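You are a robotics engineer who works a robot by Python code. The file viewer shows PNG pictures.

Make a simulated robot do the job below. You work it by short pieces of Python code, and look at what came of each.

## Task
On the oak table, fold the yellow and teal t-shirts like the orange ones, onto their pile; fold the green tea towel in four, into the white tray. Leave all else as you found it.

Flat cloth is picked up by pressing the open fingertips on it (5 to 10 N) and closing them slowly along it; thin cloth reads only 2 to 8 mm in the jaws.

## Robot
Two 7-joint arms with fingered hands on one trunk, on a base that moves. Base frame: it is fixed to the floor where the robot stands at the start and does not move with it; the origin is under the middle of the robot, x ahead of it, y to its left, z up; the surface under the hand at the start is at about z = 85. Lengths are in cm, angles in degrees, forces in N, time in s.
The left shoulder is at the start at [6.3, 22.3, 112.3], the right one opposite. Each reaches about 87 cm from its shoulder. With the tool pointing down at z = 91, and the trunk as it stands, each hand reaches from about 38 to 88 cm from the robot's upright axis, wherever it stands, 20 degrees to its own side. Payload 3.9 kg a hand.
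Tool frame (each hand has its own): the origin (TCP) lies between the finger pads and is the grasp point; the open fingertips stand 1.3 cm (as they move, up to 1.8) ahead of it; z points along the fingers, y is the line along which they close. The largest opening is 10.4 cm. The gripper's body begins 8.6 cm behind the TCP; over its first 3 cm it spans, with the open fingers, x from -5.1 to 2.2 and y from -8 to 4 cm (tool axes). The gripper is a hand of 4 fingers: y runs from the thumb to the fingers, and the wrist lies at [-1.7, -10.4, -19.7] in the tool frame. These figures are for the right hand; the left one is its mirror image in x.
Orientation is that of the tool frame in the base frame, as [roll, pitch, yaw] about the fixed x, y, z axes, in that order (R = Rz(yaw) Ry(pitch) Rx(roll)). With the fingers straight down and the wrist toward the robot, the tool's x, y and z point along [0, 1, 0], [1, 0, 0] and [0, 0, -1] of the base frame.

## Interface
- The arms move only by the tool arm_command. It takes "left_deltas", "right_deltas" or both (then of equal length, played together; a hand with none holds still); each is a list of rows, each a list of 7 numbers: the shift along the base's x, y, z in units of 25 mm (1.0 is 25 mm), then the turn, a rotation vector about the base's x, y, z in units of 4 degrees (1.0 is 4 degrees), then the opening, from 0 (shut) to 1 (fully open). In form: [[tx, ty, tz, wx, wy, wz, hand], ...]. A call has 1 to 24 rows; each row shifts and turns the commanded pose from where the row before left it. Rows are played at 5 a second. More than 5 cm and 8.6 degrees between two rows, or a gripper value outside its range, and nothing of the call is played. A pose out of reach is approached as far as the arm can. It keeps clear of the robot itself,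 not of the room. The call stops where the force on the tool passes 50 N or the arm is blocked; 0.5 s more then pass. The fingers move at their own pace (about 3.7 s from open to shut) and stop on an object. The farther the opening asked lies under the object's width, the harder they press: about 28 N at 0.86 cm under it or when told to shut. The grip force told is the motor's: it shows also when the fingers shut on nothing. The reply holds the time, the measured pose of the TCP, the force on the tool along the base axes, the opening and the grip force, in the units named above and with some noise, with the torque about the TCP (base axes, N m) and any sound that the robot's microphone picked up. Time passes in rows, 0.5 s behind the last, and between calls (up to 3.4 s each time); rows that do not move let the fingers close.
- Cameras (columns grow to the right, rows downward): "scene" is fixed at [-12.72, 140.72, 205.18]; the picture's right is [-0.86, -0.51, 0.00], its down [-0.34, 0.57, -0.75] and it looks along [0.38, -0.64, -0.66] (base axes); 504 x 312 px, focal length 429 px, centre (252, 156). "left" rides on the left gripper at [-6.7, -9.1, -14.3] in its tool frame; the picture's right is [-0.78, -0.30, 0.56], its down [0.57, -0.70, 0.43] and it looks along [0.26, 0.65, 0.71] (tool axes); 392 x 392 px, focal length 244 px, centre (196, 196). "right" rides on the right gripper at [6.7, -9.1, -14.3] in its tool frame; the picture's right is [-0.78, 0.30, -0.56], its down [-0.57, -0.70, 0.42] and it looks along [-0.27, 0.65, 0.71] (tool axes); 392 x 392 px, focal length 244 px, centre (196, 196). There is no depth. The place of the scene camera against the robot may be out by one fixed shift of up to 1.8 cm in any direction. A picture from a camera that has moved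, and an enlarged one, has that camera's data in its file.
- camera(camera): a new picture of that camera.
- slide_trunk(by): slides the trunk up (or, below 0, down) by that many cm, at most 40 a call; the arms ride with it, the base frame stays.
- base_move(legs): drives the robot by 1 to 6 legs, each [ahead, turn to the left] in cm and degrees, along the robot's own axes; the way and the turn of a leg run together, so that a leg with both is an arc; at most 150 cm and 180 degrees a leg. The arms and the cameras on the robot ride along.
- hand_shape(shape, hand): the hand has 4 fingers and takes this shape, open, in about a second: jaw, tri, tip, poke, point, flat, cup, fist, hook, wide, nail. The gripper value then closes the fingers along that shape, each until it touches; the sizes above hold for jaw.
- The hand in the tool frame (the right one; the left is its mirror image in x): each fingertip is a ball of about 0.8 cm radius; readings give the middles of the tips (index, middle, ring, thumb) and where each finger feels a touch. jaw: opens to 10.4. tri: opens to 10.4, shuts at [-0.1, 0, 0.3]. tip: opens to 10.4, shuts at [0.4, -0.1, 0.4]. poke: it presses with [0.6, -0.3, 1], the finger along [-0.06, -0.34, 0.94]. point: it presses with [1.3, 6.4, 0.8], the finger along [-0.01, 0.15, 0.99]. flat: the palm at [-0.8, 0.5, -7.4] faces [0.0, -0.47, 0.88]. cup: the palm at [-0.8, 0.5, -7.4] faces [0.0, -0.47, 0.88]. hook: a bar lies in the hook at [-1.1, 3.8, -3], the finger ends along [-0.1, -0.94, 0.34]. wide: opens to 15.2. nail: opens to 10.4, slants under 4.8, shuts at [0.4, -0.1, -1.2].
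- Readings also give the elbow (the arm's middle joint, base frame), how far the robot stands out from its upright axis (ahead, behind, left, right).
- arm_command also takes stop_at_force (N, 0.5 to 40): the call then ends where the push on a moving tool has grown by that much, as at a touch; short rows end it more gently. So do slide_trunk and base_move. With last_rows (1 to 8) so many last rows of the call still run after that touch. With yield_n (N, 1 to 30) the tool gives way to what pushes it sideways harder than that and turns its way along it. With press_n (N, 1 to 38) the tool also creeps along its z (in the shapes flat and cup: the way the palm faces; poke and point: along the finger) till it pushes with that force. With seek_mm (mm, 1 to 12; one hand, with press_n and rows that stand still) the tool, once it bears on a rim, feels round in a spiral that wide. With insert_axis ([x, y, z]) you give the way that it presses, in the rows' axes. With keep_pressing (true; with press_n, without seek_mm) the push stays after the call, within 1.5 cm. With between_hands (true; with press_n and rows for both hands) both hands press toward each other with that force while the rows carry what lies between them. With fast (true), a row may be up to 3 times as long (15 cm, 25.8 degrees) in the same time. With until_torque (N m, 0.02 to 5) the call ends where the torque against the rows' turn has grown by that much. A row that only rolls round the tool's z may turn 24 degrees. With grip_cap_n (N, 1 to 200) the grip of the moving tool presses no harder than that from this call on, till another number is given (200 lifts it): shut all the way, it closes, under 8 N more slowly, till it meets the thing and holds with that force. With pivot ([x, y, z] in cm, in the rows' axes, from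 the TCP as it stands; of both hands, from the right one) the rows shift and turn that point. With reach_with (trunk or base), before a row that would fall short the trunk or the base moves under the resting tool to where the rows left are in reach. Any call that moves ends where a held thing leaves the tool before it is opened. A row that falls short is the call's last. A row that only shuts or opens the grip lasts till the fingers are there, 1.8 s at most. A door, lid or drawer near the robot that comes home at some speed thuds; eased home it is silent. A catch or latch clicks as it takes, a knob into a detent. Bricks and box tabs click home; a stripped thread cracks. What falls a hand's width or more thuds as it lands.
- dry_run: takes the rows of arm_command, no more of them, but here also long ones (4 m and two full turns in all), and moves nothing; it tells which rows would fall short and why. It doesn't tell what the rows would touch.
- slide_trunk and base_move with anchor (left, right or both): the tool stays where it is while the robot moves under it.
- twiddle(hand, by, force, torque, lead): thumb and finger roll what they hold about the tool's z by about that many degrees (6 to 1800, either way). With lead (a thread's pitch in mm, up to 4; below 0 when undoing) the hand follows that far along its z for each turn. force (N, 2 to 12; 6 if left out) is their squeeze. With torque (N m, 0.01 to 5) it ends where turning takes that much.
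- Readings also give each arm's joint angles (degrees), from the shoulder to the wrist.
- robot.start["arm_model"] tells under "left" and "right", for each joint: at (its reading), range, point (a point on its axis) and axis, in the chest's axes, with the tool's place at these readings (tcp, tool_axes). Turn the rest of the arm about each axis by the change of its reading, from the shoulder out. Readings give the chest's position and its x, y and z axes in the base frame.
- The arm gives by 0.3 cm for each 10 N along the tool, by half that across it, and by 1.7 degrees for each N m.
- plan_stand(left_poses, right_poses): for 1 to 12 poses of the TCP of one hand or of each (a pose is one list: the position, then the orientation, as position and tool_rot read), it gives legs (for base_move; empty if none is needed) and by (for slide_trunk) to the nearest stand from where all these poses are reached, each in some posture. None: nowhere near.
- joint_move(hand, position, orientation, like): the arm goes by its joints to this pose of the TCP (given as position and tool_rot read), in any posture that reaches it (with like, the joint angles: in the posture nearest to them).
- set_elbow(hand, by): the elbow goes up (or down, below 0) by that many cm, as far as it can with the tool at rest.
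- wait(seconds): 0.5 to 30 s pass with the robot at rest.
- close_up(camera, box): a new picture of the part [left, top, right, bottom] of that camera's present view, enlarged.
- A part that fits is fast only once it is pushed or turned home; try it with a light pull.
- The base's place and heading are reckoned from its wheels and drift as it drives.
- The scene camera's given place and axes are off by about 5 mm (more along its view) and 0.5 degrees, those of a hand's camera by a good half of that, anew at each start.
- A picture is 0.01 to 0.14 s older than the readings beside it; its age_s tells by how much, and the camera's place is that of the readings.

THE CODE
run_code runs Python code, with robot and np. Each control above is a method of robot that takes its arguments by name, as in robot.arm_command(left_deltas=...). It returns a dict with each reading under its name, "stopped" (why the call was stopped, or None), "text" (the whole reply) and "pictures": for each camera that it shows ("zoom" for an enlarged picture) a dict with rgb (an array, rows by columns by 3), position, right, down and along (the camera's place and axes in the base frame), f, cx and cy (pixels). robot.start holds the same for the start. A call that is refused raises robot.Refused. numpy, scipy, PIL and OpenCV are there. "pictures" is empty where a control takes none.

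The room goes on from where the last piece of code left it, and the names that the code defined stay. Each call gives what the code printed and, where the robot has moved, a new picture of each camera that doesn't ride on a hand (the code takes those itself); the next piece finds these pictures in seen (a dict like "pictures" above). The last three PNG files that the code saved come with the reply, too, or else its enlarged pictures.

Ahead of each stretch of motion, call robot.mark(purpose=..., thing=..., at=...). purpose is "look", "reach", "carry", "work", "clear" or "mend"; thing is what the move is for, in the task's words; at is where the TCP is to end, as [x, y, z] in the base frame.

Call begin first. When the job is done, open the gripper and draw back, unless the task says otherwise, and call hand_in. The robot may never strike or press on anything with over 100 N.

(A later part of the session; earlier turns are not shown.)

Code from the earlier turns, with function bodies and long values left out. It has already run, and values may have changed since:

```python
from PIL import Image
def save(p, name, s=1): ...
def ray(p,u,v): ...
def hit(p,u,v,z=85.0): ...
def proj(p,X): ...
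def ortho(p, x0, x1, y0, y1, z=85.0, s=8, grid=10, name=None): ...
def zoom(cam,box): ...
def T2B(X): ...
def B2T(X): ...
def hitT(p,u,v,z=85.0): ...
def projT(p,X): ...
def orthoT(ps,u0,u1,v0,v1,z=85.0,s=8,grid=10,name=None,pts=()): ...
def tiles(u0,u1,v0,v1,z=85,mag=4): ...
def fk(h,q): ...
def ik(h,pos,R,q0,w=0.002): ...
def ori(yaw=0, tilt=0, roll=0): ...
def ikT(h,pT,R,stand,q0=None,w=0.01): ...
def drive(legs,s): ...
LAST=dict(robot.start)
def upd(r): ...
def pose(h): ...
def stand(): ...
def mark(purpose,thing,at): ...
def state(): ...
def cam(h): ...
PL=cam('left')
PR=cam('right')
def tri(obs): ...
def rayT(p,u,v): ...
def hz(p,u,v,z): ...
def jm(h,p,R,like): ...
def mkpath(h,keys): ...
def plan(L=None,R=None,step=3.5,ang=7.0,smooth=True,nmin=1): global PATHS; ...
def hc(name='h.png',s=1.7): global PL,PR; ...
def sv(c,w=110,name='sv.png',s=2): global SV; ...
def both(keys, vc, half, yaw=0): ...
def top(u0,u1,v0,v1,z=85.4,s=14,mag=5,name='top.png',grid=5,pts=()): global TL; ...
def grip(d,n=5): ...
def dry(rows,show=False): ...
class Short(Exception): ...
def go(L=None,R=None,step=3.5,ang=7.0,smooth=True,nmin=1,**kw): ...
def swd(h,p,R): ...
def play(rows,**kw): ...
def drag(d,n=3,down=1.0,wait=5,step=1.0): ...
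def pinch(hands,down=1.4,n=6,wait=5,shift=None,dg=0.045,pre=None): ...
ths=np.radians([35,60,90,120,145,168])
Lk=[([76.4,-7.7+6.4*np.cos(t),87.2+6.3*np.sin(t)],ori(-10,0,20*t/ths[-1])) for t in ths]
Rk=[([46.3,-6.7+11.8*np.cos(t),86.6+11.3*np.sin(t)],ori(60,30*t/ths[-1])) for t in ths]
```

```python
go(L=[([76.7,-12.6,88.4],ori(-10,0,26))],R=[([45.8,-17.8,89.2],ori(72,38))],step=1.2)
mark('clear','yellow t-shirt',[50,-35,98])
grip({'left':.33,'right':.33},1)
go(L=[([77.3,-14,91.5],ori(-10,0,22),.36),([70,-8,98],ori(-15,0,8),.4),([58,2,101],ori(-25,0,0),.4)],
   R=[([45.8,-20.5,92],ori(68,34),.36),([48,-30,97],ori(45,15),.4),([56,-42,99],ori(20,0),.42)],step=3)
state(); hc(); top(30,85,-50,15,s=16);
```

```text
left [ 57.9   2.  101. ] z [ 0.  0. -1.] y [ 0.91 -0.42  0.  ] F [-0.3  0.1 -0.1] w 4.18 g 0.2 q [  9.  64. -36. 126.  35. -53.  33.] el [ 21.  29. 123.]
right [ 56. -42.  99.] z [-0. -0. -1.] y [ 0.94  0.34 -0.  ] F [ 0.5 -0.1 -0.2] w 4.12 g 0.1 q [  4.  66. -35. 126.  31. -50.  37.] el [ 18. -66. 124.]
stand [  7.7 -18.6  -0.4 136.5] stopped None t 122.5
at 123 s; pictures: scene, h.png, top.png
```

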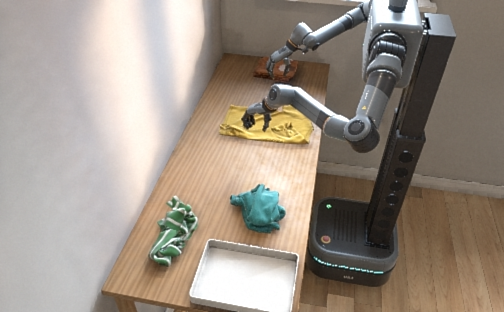

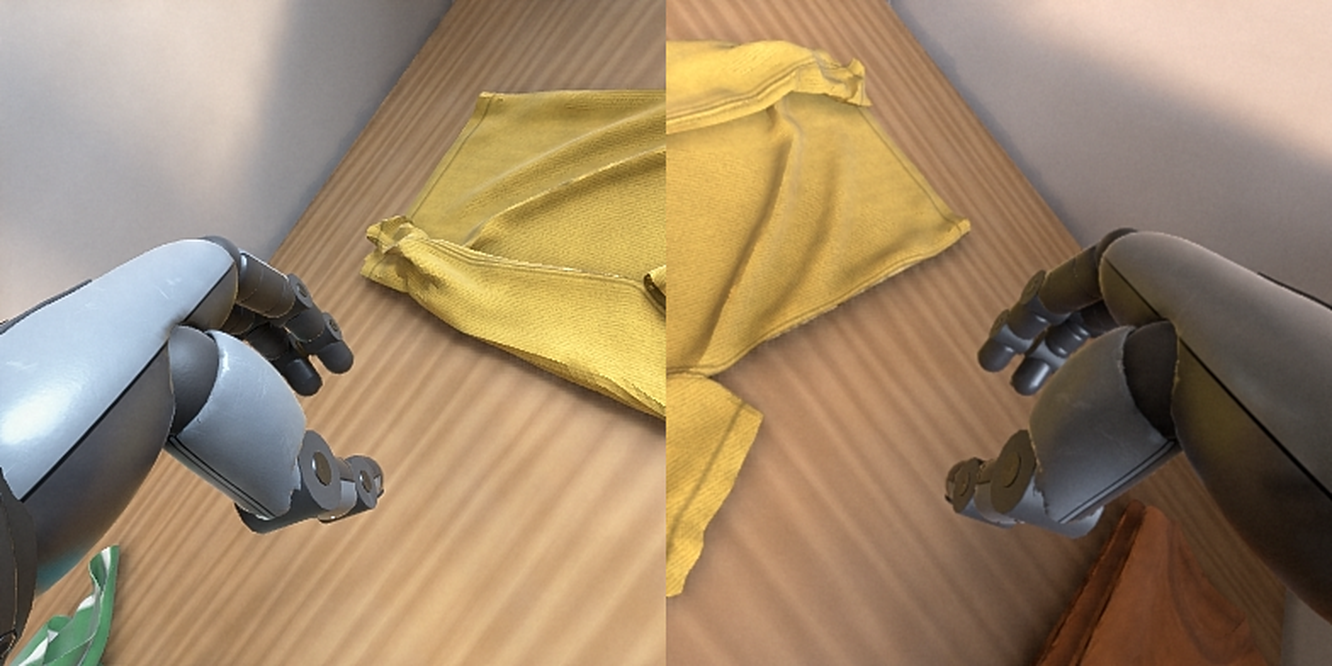

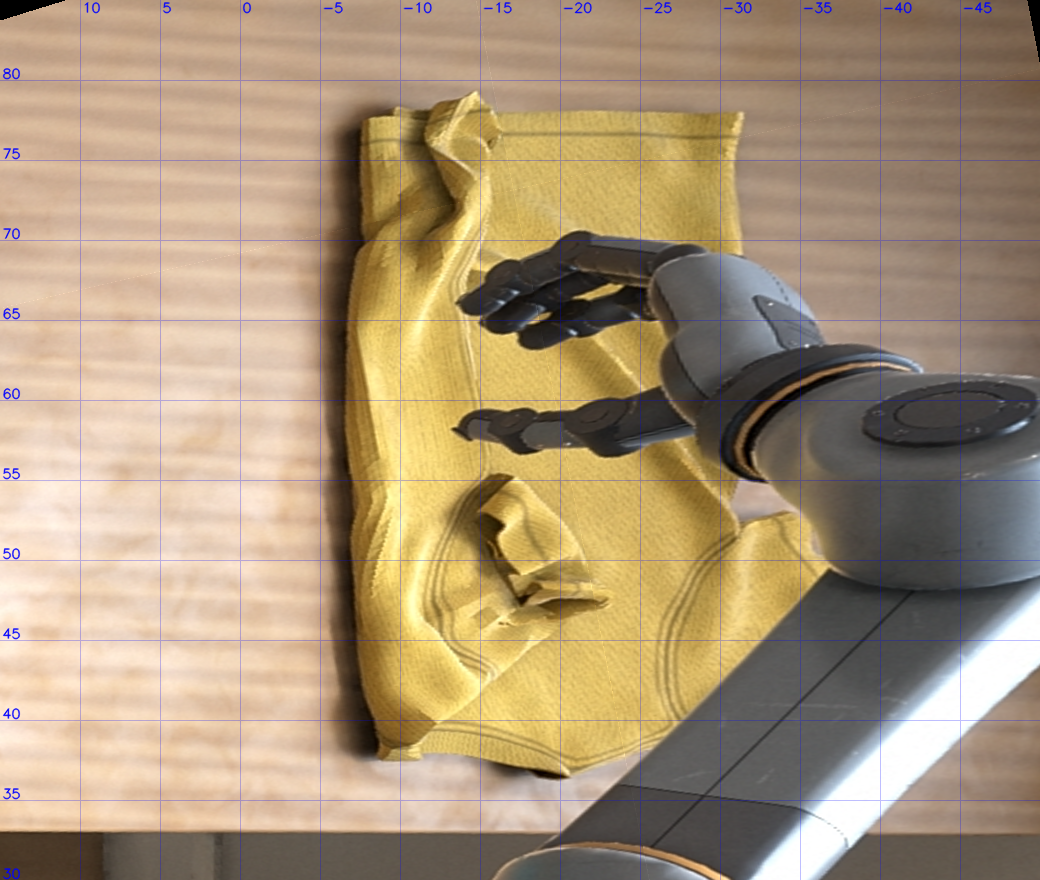

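```python
sv([47,-18,86],60,name='a.png'); sv([72,-15,86],60,name='b.png')
orthoT(PR,38,85,-48,-5,z=85.6,s=20,grid=5,name='c.png');
```

```text
at 123 s; pictures: a.png, b.png, c.png
```

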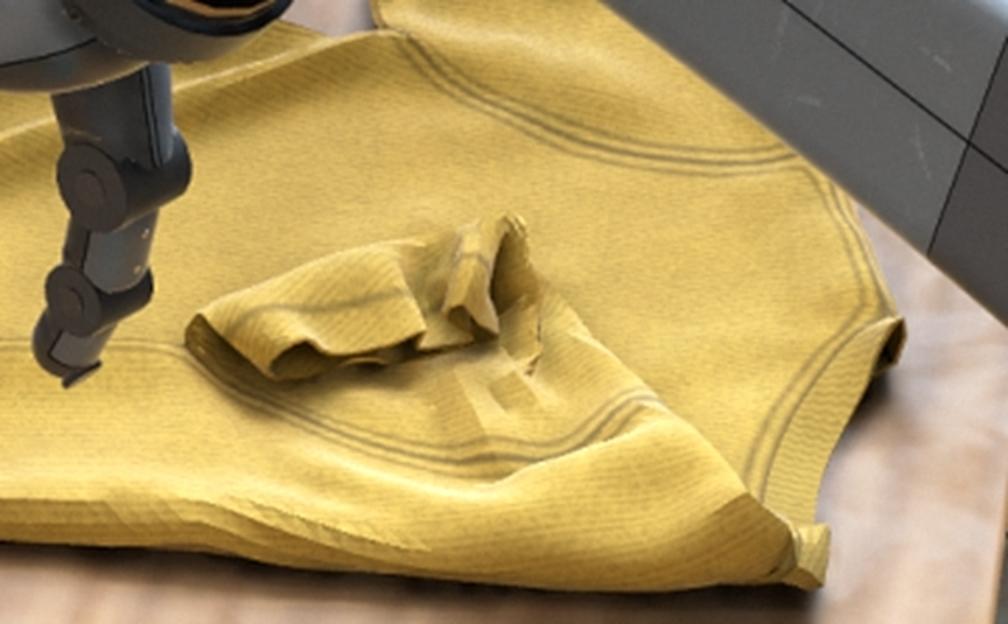

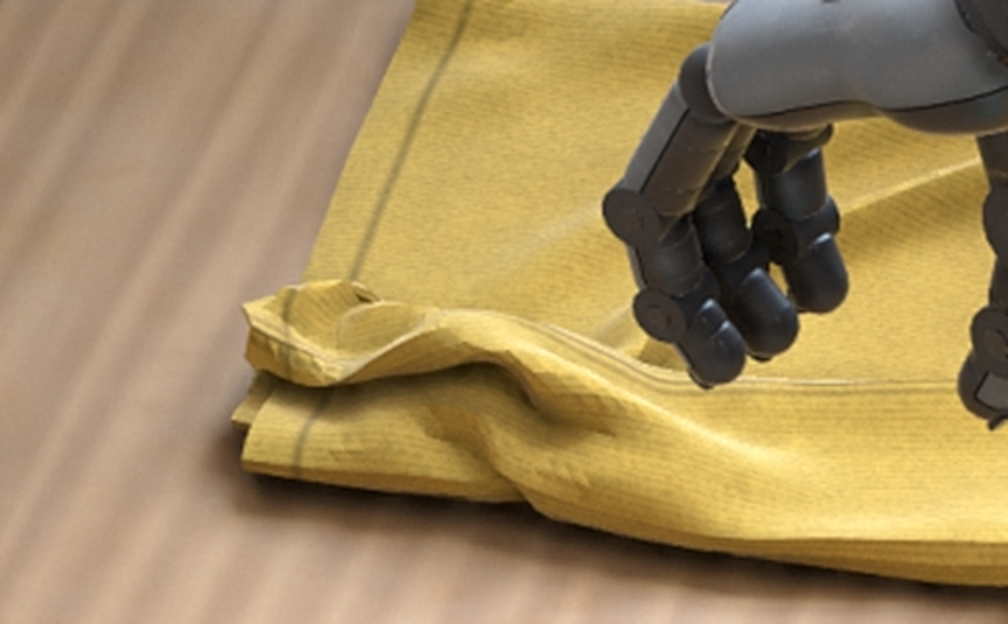

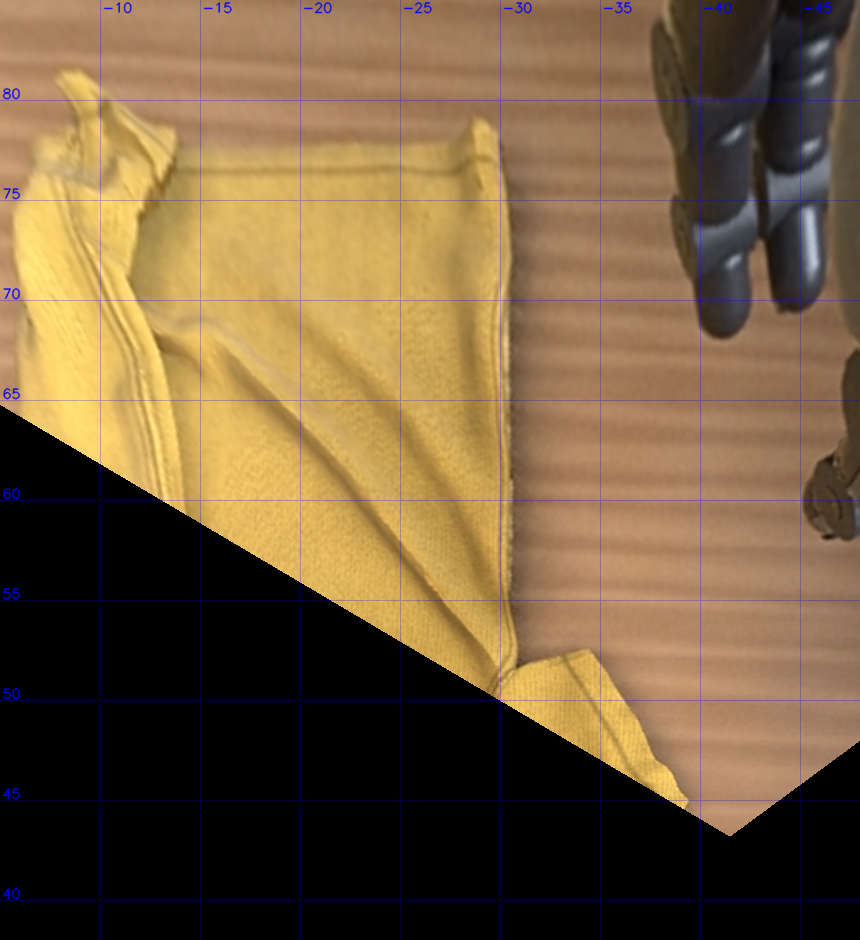

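```python
mark('work','yellow t-shirt',[48.5,-26,87.6])
go(L=[([70,-2,93],ori(-30,0),.15),([76,-5,88.4],ori(-30,0),.1),([76,-11,88.1],ori(-30,0),.1),([76,-17,87.7],ori(-30,0),.1),([72,-17,92],ori(-35,0),.1),([56,-10,93],ori(-60,0),.1)],step=2.5)
top(30,85,-50,15,s=16,name='a.png')
go(L=[([50.5,-11,88.4],ori(-70,0),.1),([50,-17,87.9],ori(-70,0),.1),([49.3,-25.5,87.6],ori(-70,0),.1),([48,-29,92],ori(-65,0),.3)],step=2.0)
state(); hc(); top(30,85,-50,15,s=16);
```

```text
left [ 48.1 -29.   92. ] z [-0.    0.01 -1.  ] y [ 0.42 -0.91 -0.01] F [ 0.1  0.4 -0.2] w 3.07 g 0.0 q [ 25.  24. -67. 107.  24. -56.  12.] el [ 29.  12. 112.]
right [ 56. -42.  99.] z [-0. -0. -1.] y [ 0.94  0.34 -0.  ] F [ 0.3 -0.3  0.2] w 4.12 g 0.1 q [  4.  66. -35. 126.  31. -49.  37.] el [ 18. -66. 124.]
stand [  7.7 -18.6  -0.4 136.6] stopped None t 131.2
at 131 s; pictures: scene, a.png, h.png, top.png
```

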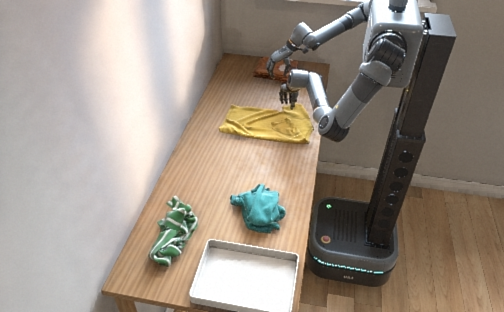

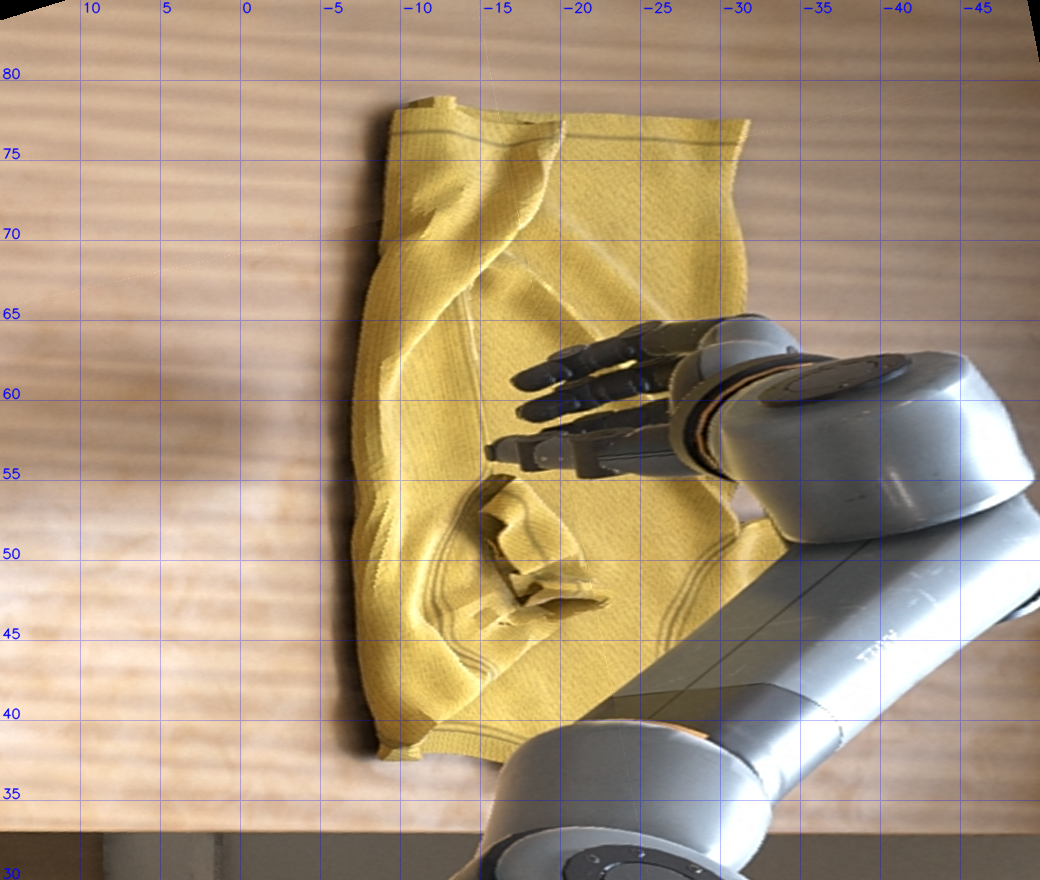

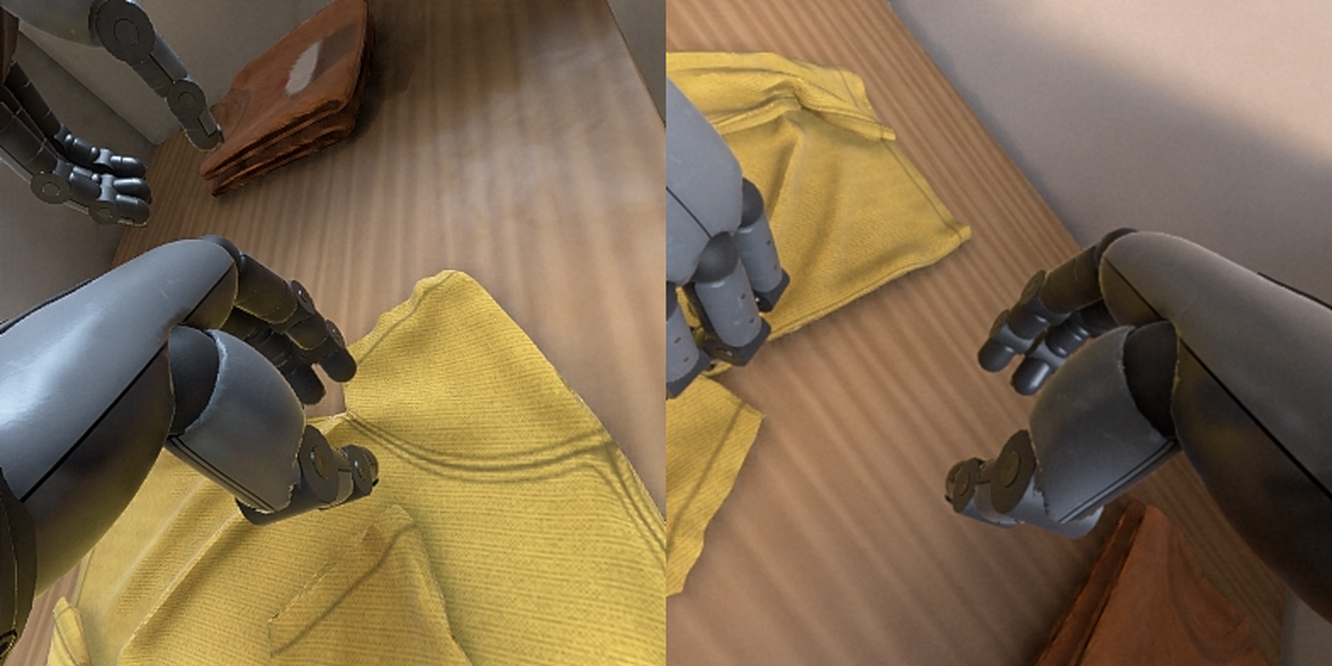

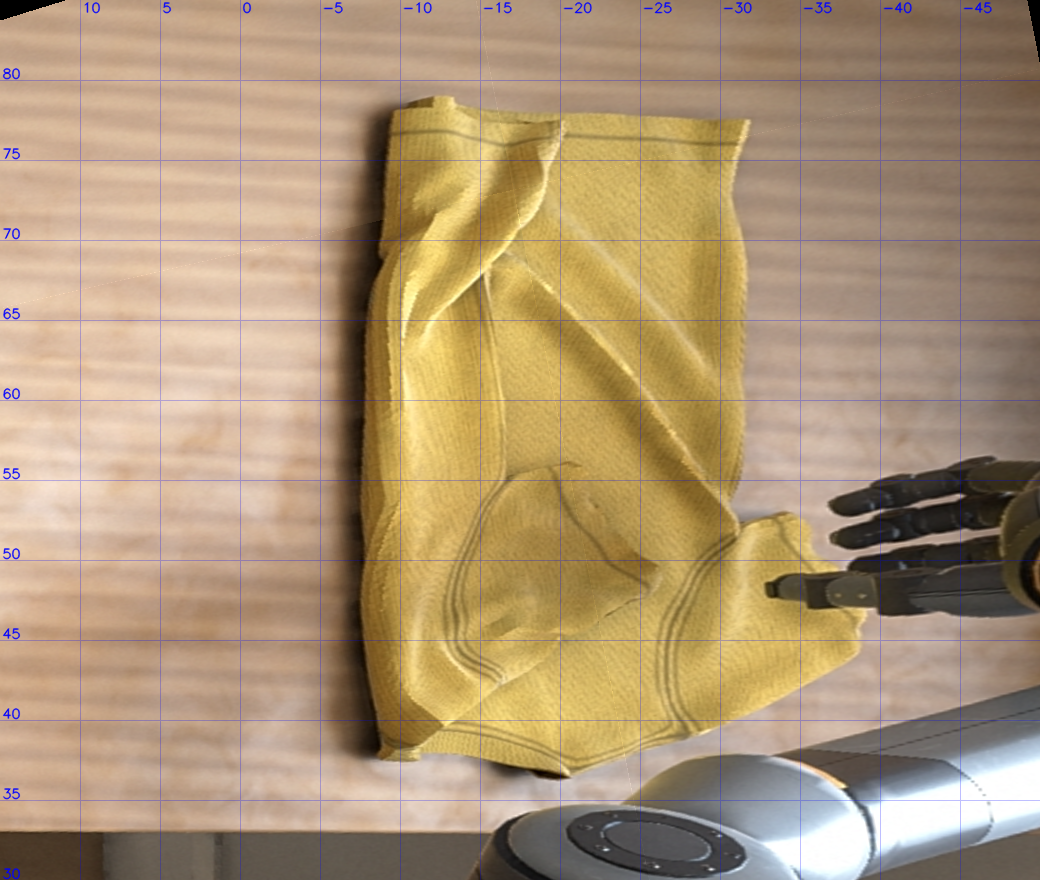

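```python
mark('reach','yellow t-shirt',[45.2,-35.8,86.5])
go(L=[([46,-34,91],ori(-70,0),.4),([45.0,-35.9,88.5],ori(-75,0),.4)],R=[([72,-32,93],ori(15,0),.4),([76.2,-28.9,88.3],ori(10,0),.4)],step=2.6)
state(); hc(s=2)
a=orthoT(PL,35,60,-45,-20,z=85.6,s=28,grid=5);b=orthoT(PR,62,87,-38,-13,z=85.6,s=28,grid=5)
Image.fromarray(np.hstack([a,b])).save('a.png')
```

```text
left [ 45.  -35.9  88.4] z [-0.  0. -1.] y [ 0.26 -0.97 -0.  ] F [ 0.1 -0.  -0.1] w 4.0 g 0.0 q [ 29.  14. -74.  94.  26. -51.   7.] el [ 30.   7. 112.]
right [ 76.2 -28.8  88.2] z [-0. -0. -1.] y [ 0.98  0.18 -0.  ] F [ 0.3 -0.   0.4] w 4.12 g 0.1 q [ 39.  21. -51.  60.  21. -44.  40.] el [ 35. -46. 116.]
stand [  7.7 -18.6  -0.4 136.6] stopped None t 133.8
at 134 s; pictures: scene, h.png, a.png
```

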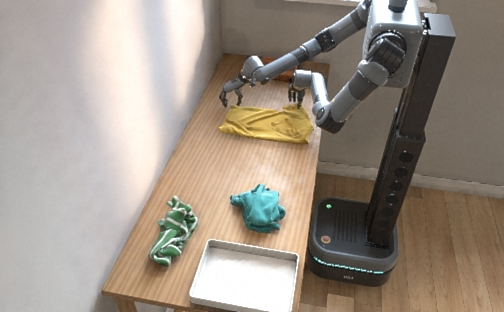

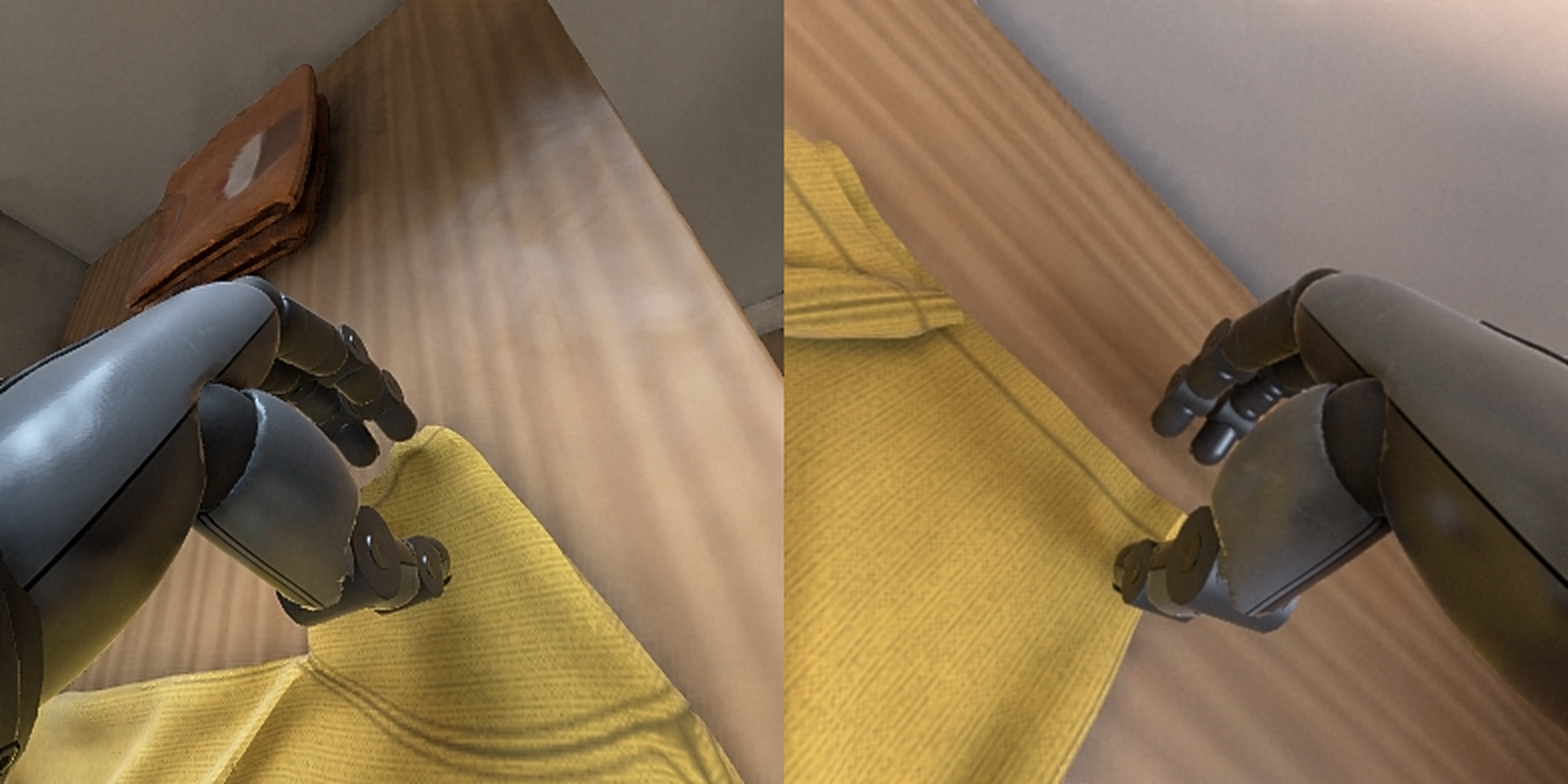

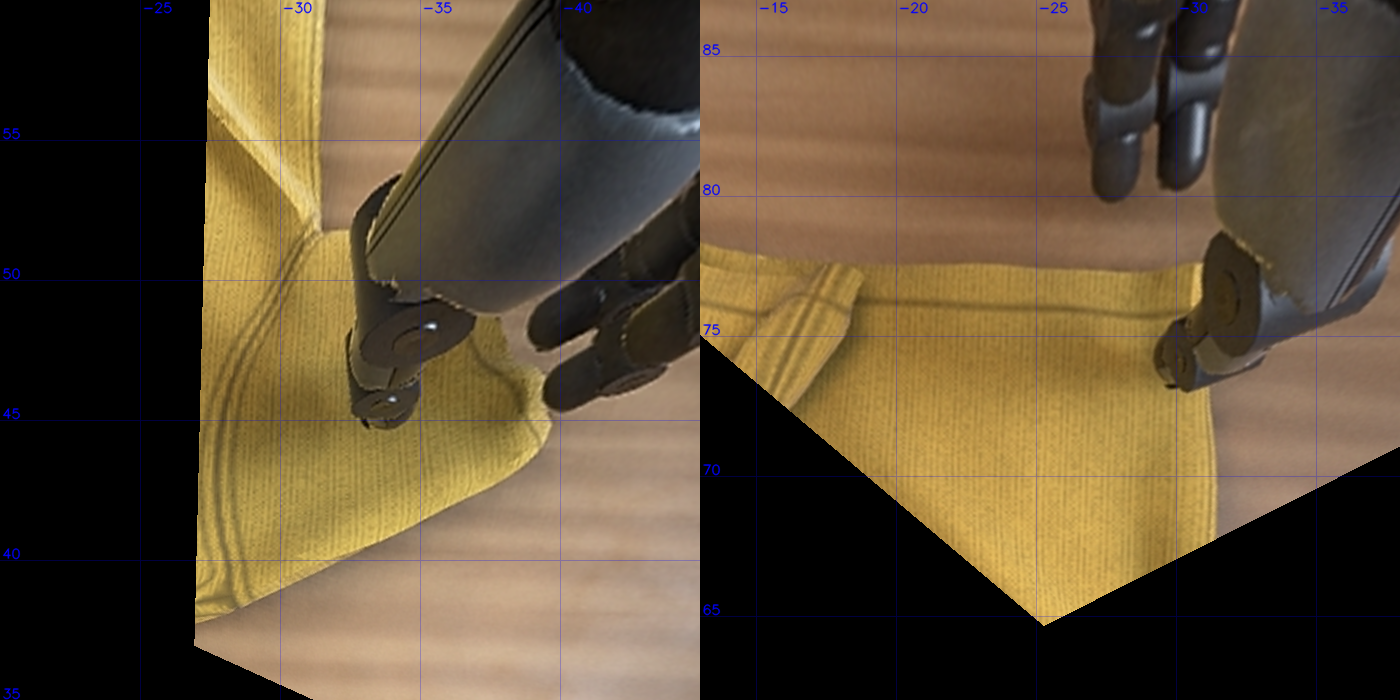

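```python
pinch(['left','right'],down=1.4,pre={'left':[0,-.3,0],'right':[0,-.4,0]},shift={'left':[-.2,.8,0],'right':[-.6,0,0]})
hc('a.png')
assert min(LAST['left_grip_width'],LAST['right_grip_width'])>0.05
mark('work','yellow t-shirt',[45,-19.5,92])
go(L=[([44.8,-35.2,89.5],ori(-75,12)),([44.8,-31.5,92.8],ori(-75,35)),([45,-25.5,93.6],ori(-75,48)),([45.2,-19.5,91.8],ori(-75,50))],
   R=[([75.7,-29.3,88.3],ori(10,0,-8)),([75.8,-28.2,89.8],ori(10,0,-18)),([75.9,-25.8,90.3],ori(10,0,-26)),([76,-23,89.5],ori(10,0,-30))],step=1.8)
state(); hc(); top(30,85,-50,15,s=16);
```

```text
left [ 44.8 -35.6  86.6] z [ 0.   -0.01 -1.  ] y [ 0.26 -0.97  0.01] F [ 0.3 -1.   6.8] w 0.67 g 27.8 q [ 27.  14. -74.  92.  26. -47.   6.] el [ 30.   7. 111.]
right [ 75.7 -29.2  86.3] z [ 0.01 -0.   -1.  ] y [0.98 0.18 0.01] F [ 0.9 -1.2  6.6] w 0.55 g 28.0 q [ 38.  19. -52.  57.  19. -40.  41.] el [ 35. -46. 116.]
stand [  7.7 -18.6  -0.4 136.6] stopped None t 140.3
left [ 45.2 -19.2  91.4] z [ 0.19 -0.73 -0.65] y [ 0.17 -0.63  0.76] F [ 0.2 -0.1  0. ] w 0.64 g 28.0 q [ 25.  53. -87. 100.  32.  35.   2.] el [ 27.  24. 119.]
right [ 75.9 -22.9  89. ] z [ 0.08 -0.49 -0.87] y [ 0.99  0.16 -0.01] F [0.2 0.2 0.2] w 0.52 g 27.8 q [ 50.   1. -65.  37.  -1. -59.  51.] el [ 37. -35. 118.]
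stand [  7.7 -18.6  -0.4 136.6] stopped None t 143.2
at 143 s; pictures: scene, a.png, h.png, top.png
```

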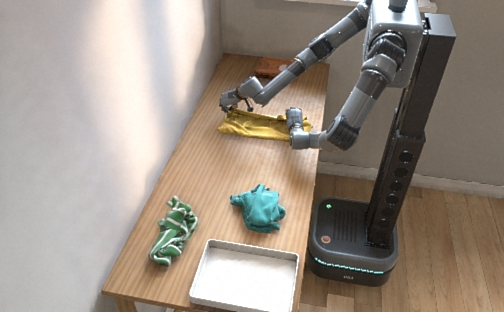

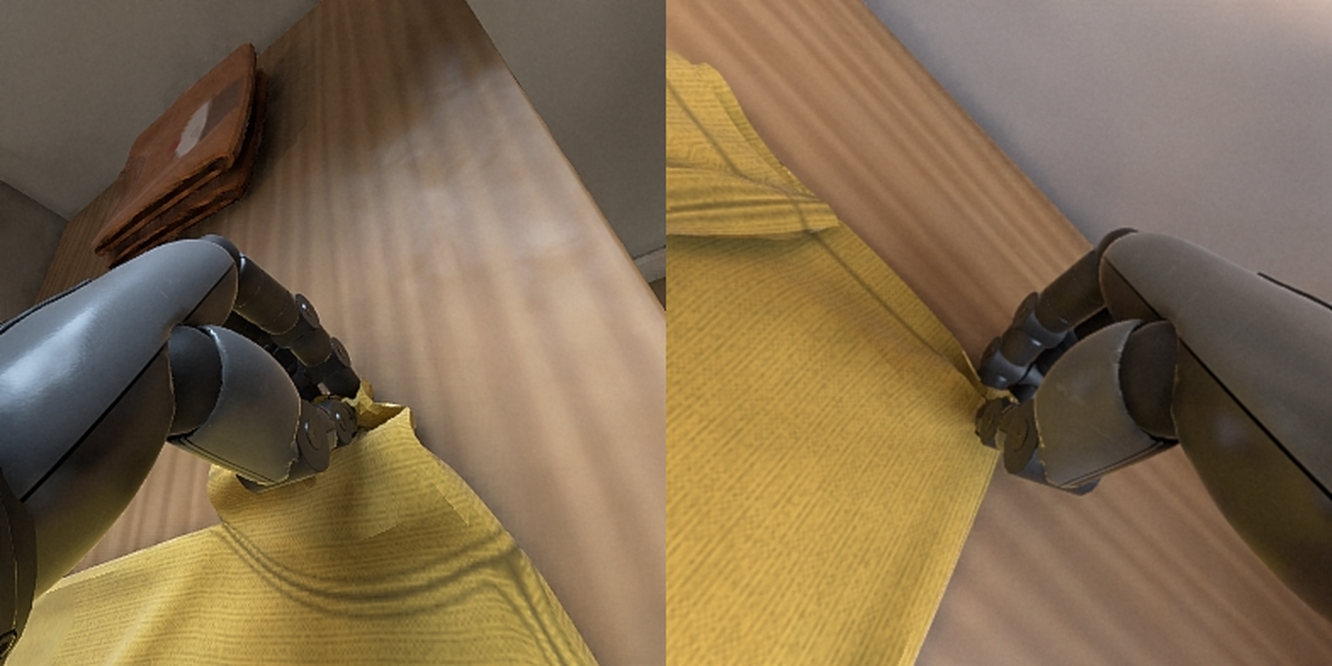

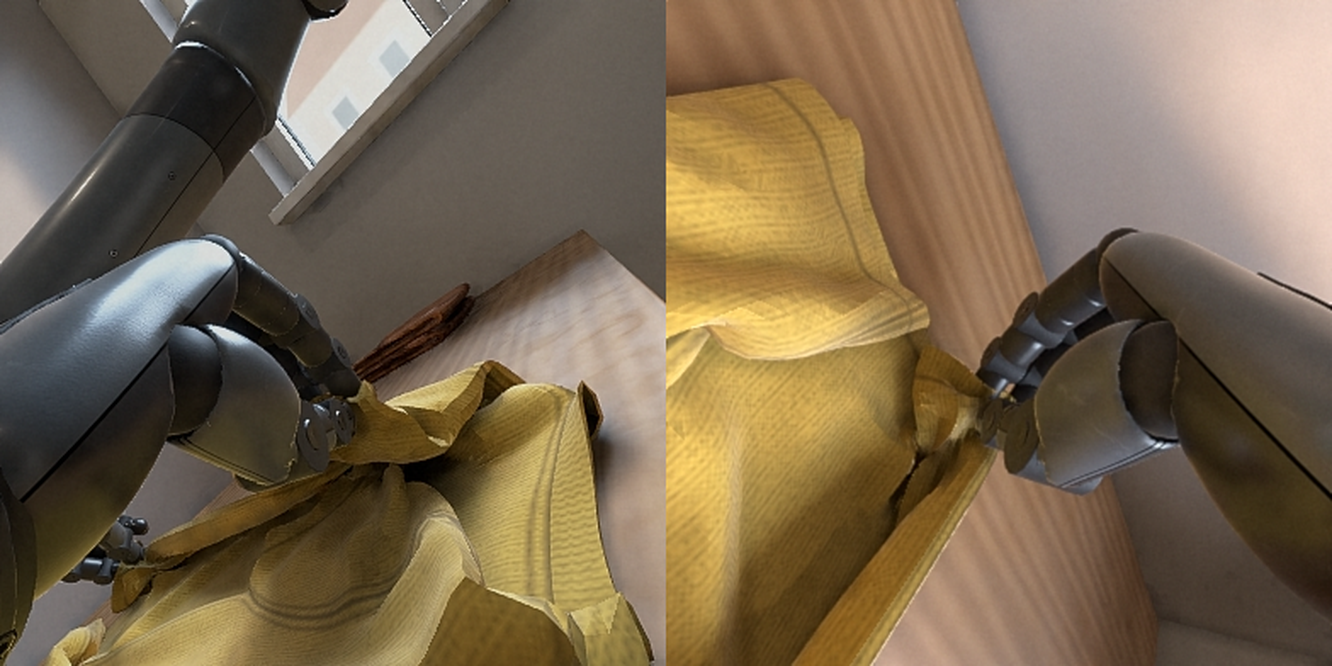

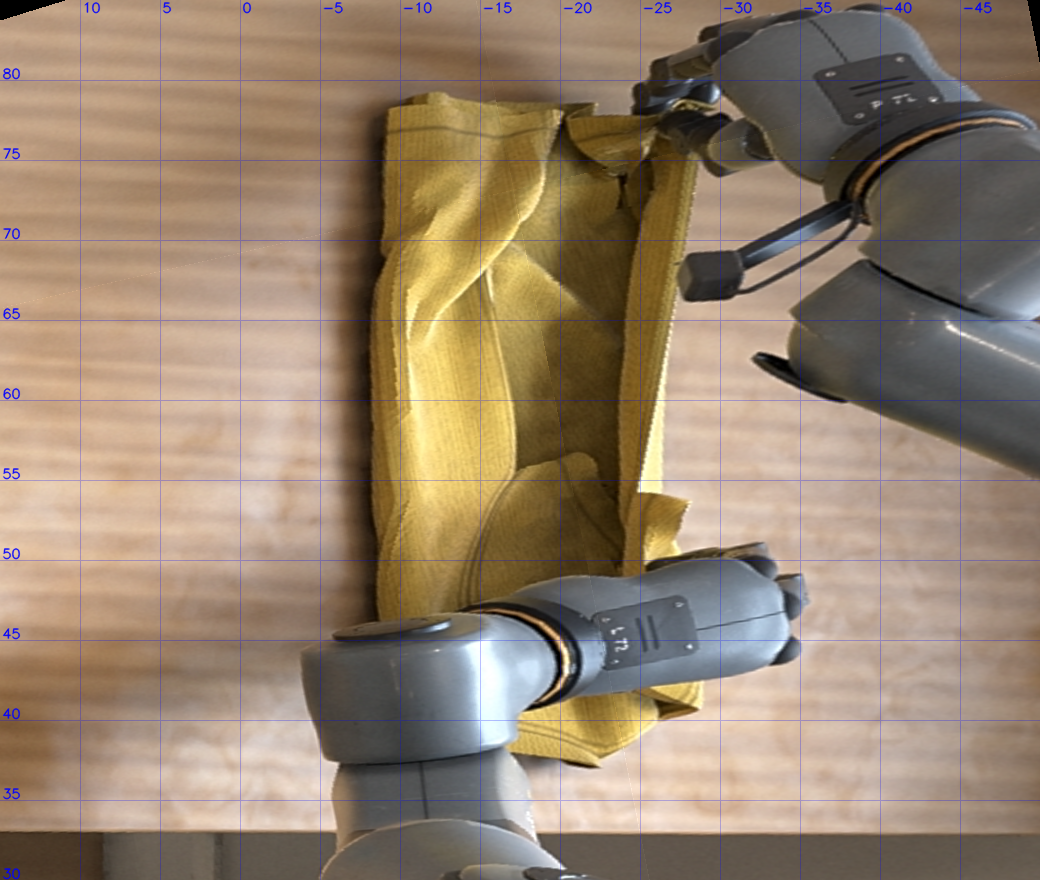

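```python
sv([74,-20,87],50,name='a.png')
save(zoom('right',[90,150,250,310]),'b.png',2)
save(zoom('left',[20,190,392,392]),'c.png',3)
```

```text
at 143 s; pictures: a.png, b.png, c.png
```

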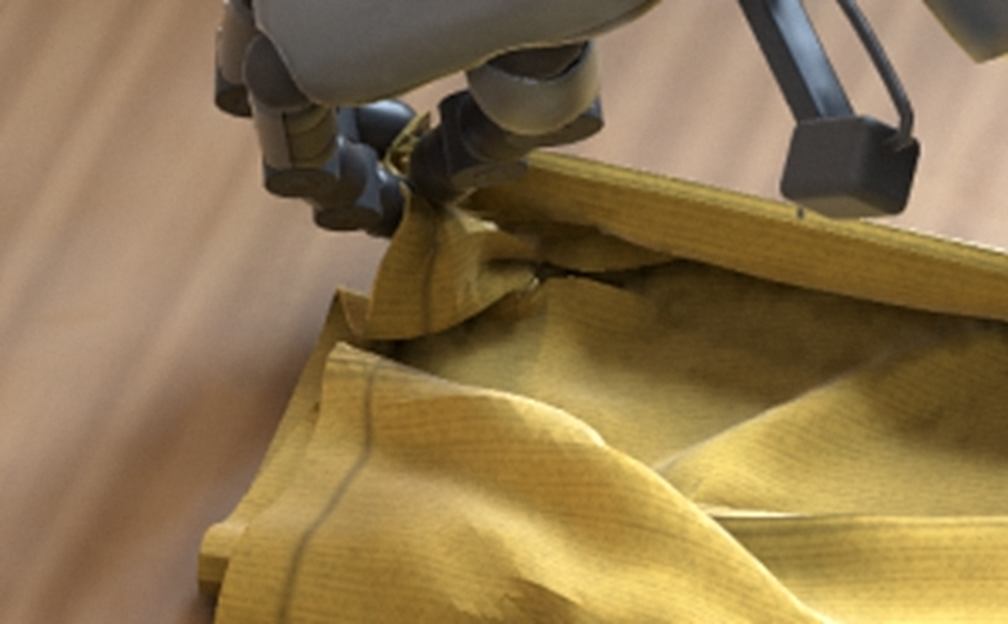

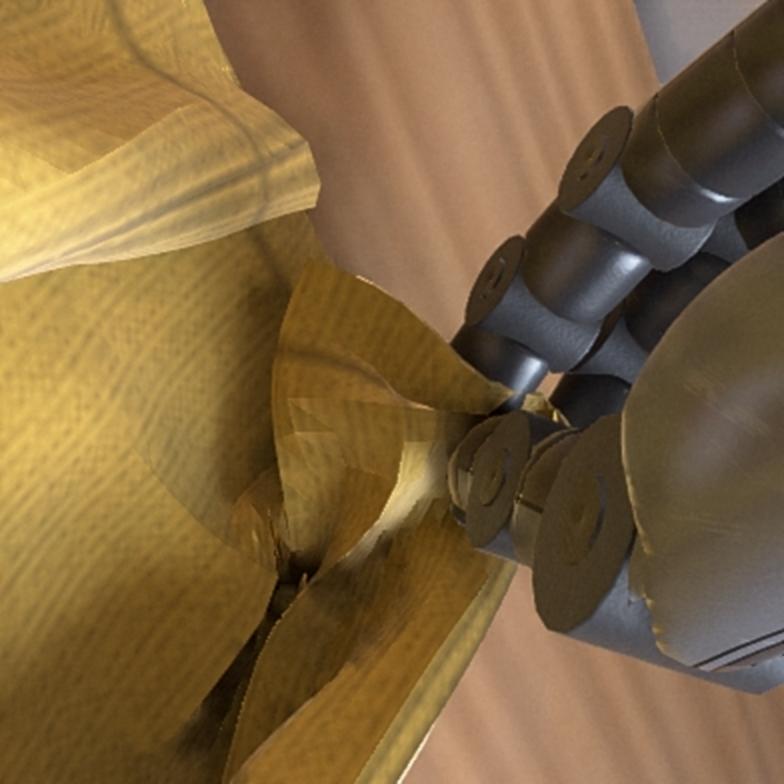

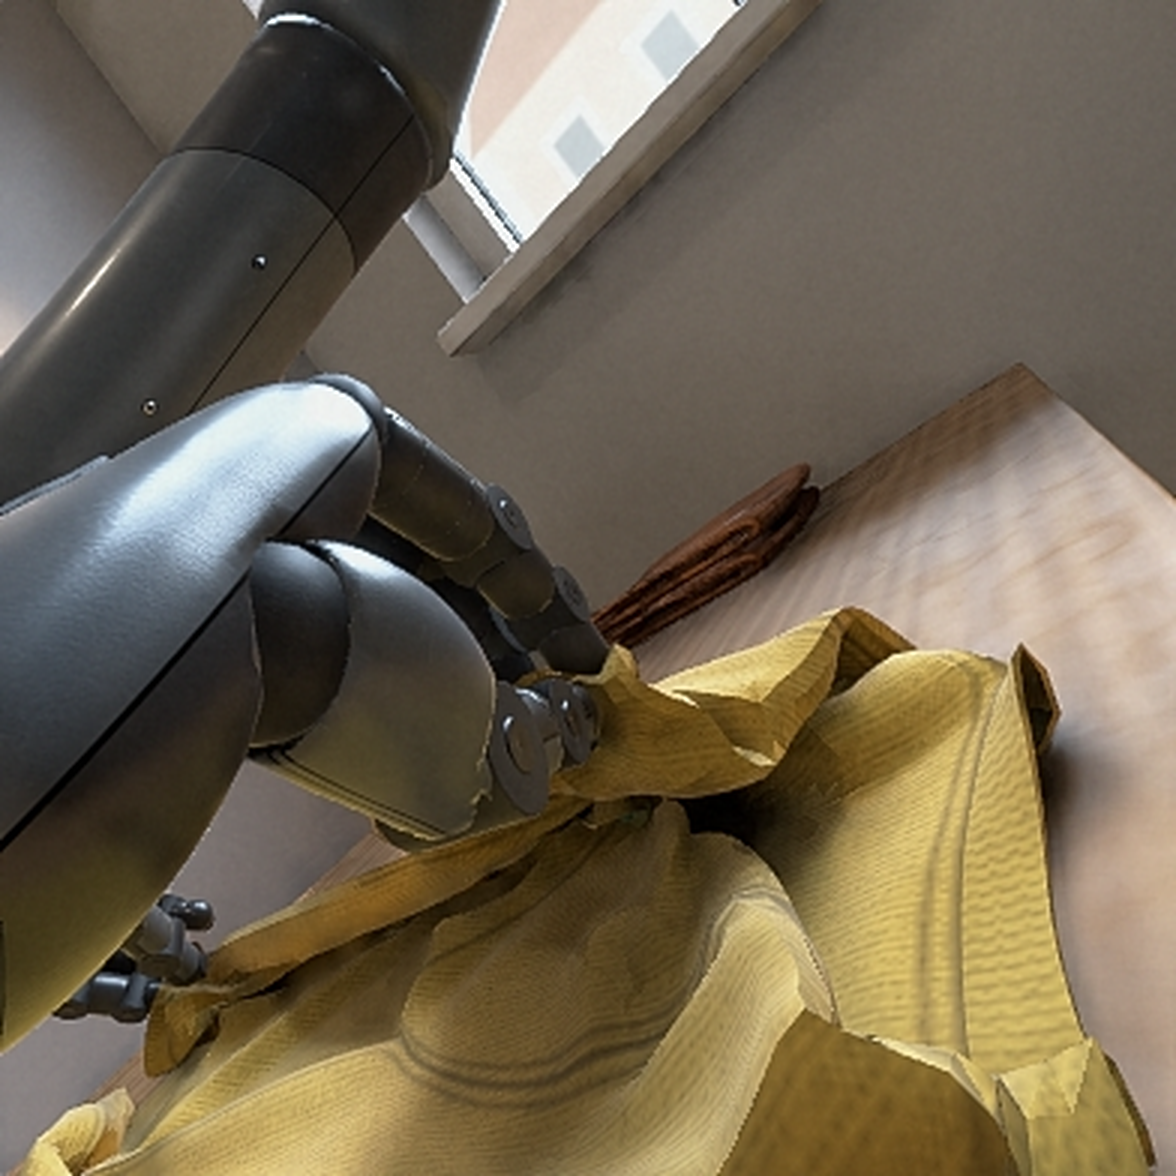

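```python
mark('work','yellow t-shirt',[45.5,-15,91])
go(L=[([45.3,-17,92],ori(-75,50)),([45.5,-15,91],ori(-75,46))],
   R=[([76,-26.5,90.8],ori(10,0,-32)),([76.1,-29,89.8],ori(10,0,-34))],step=1.2)
state(); hc(); top(30,85,-50,15,s=16);
```

```text
left [ 45.5 -15.   90.9] z [ 0.18 -0.7  -0.69] y [ 0.18 -0.67  0.72] F [ 2.3 -0.9 -0.2] w 0.64 g 27.7 q [ 26.  58. -88. 101.  30.  36.   5.] el [ 26.  26. 121.]
right [ 76.1 -29.1  89.8] z [ 0.1  -0.55 -0.83] y [0.98 0.18 0.  ] F [-2.2  1.4  0.3] w 0.52 g 27.9 q [ 45.  11. -63.  50.  -5. -62.  48.] el [ 37. -41. 117.]
stand [  7.7 -18.6  -0.4 136.6] stopped None t 145.0
at 145 s; pictures: scene, h.png, top.png
```

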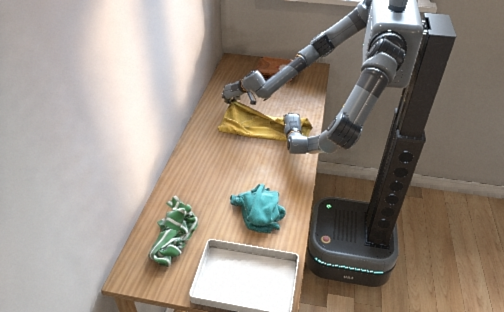

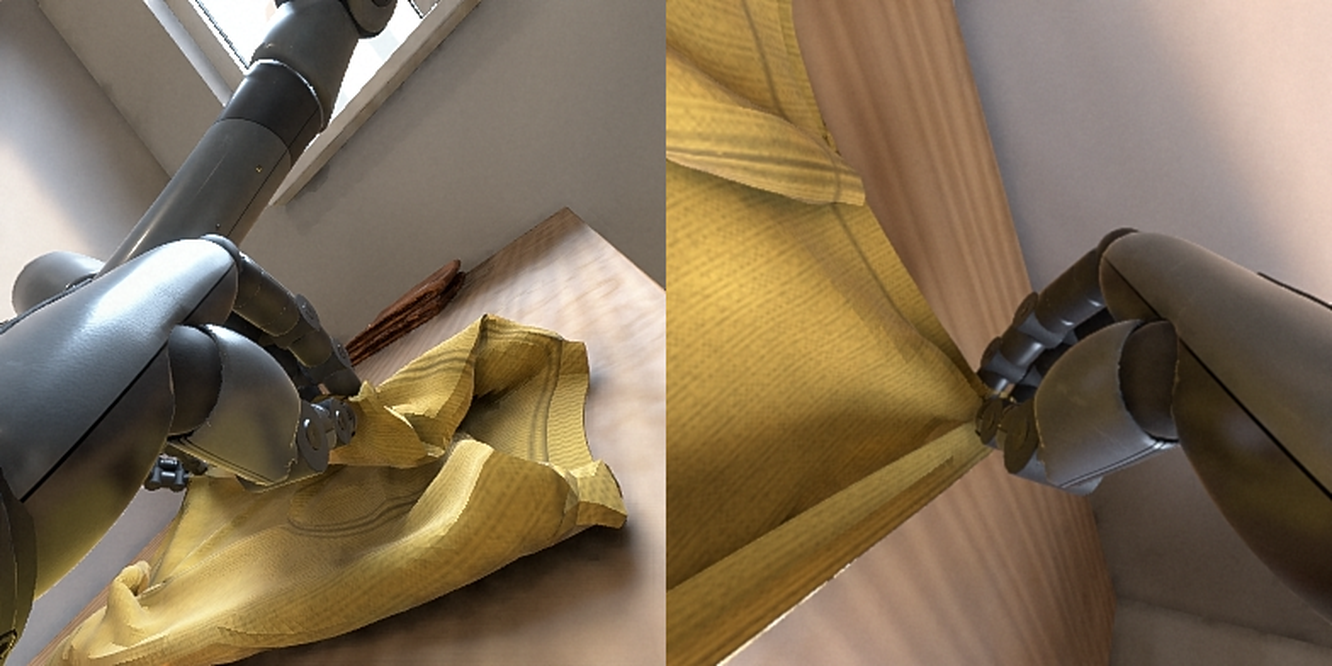

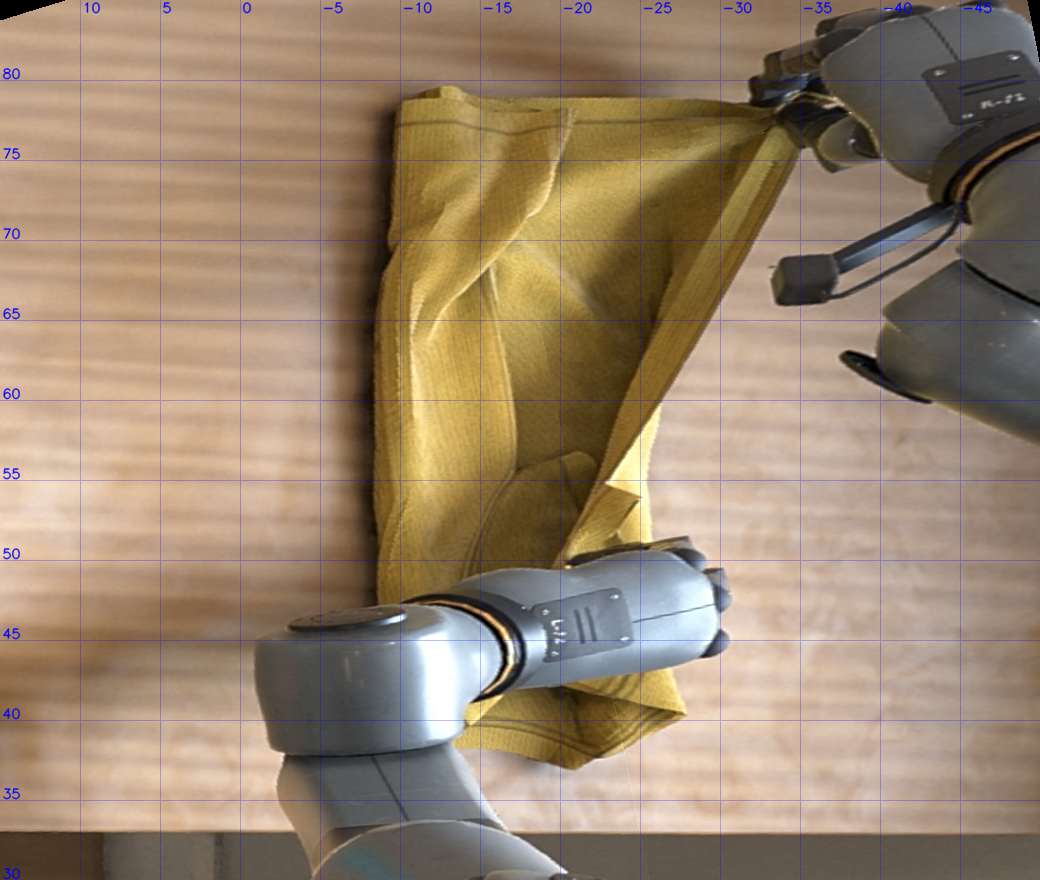

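```python
go(L=[([45.7,-15.3,90.5],ori(-75,43)),([45.8,-15.5,89.8],ori(-75,38))],
   R=[([76,-27.3,91.2],ori(10,0,-36)),([76,-24.8,91.3],ori(10,0,-38))],step=1.0)
grip({'left':.3,'right':.3},1)
mark('clear','yellow t-shirt',[46,-14,96])
go(L=[([45.8,-14.5,92.5],ori(-75,32),.3),([43,-4,98],ori(-70,5),.2)],
   R=[([76.5,-26.5,94],ori(10,0,-28),.3),([74,-33,93],ori(30,0,0),.15)],step=2.2)
state(); hc(); top(30,85,-50,15,s=16); sv([55,-18,87],110);
```

```text
left [43.1 -4.  98. ] z [ 0.03 -0.09 -1.  ] y [ 0.34 -0.93  0.09] F [-0.1  0.  -0.1] w 2.15 g 0.1 q [ 45.  90. -95. 139.  39. -12.  12.] el [ 25.  32. 137.]
right [ 74.  -32.9  93. ] z [-0.  0. -1.] y [ 0.87  0.5  -0.  ] F [0.1 0.1 0.2] w 1.48 g 0.0 q [ 36.  34. -46.  77.  44. -46.   9.] el [ 34. -53. 118.]
stand [  7.7 -18.6  -0.4 136.6] stopped None t 149.9
at 150 s; pictures: scene, h.png, top.png, sv.png
```

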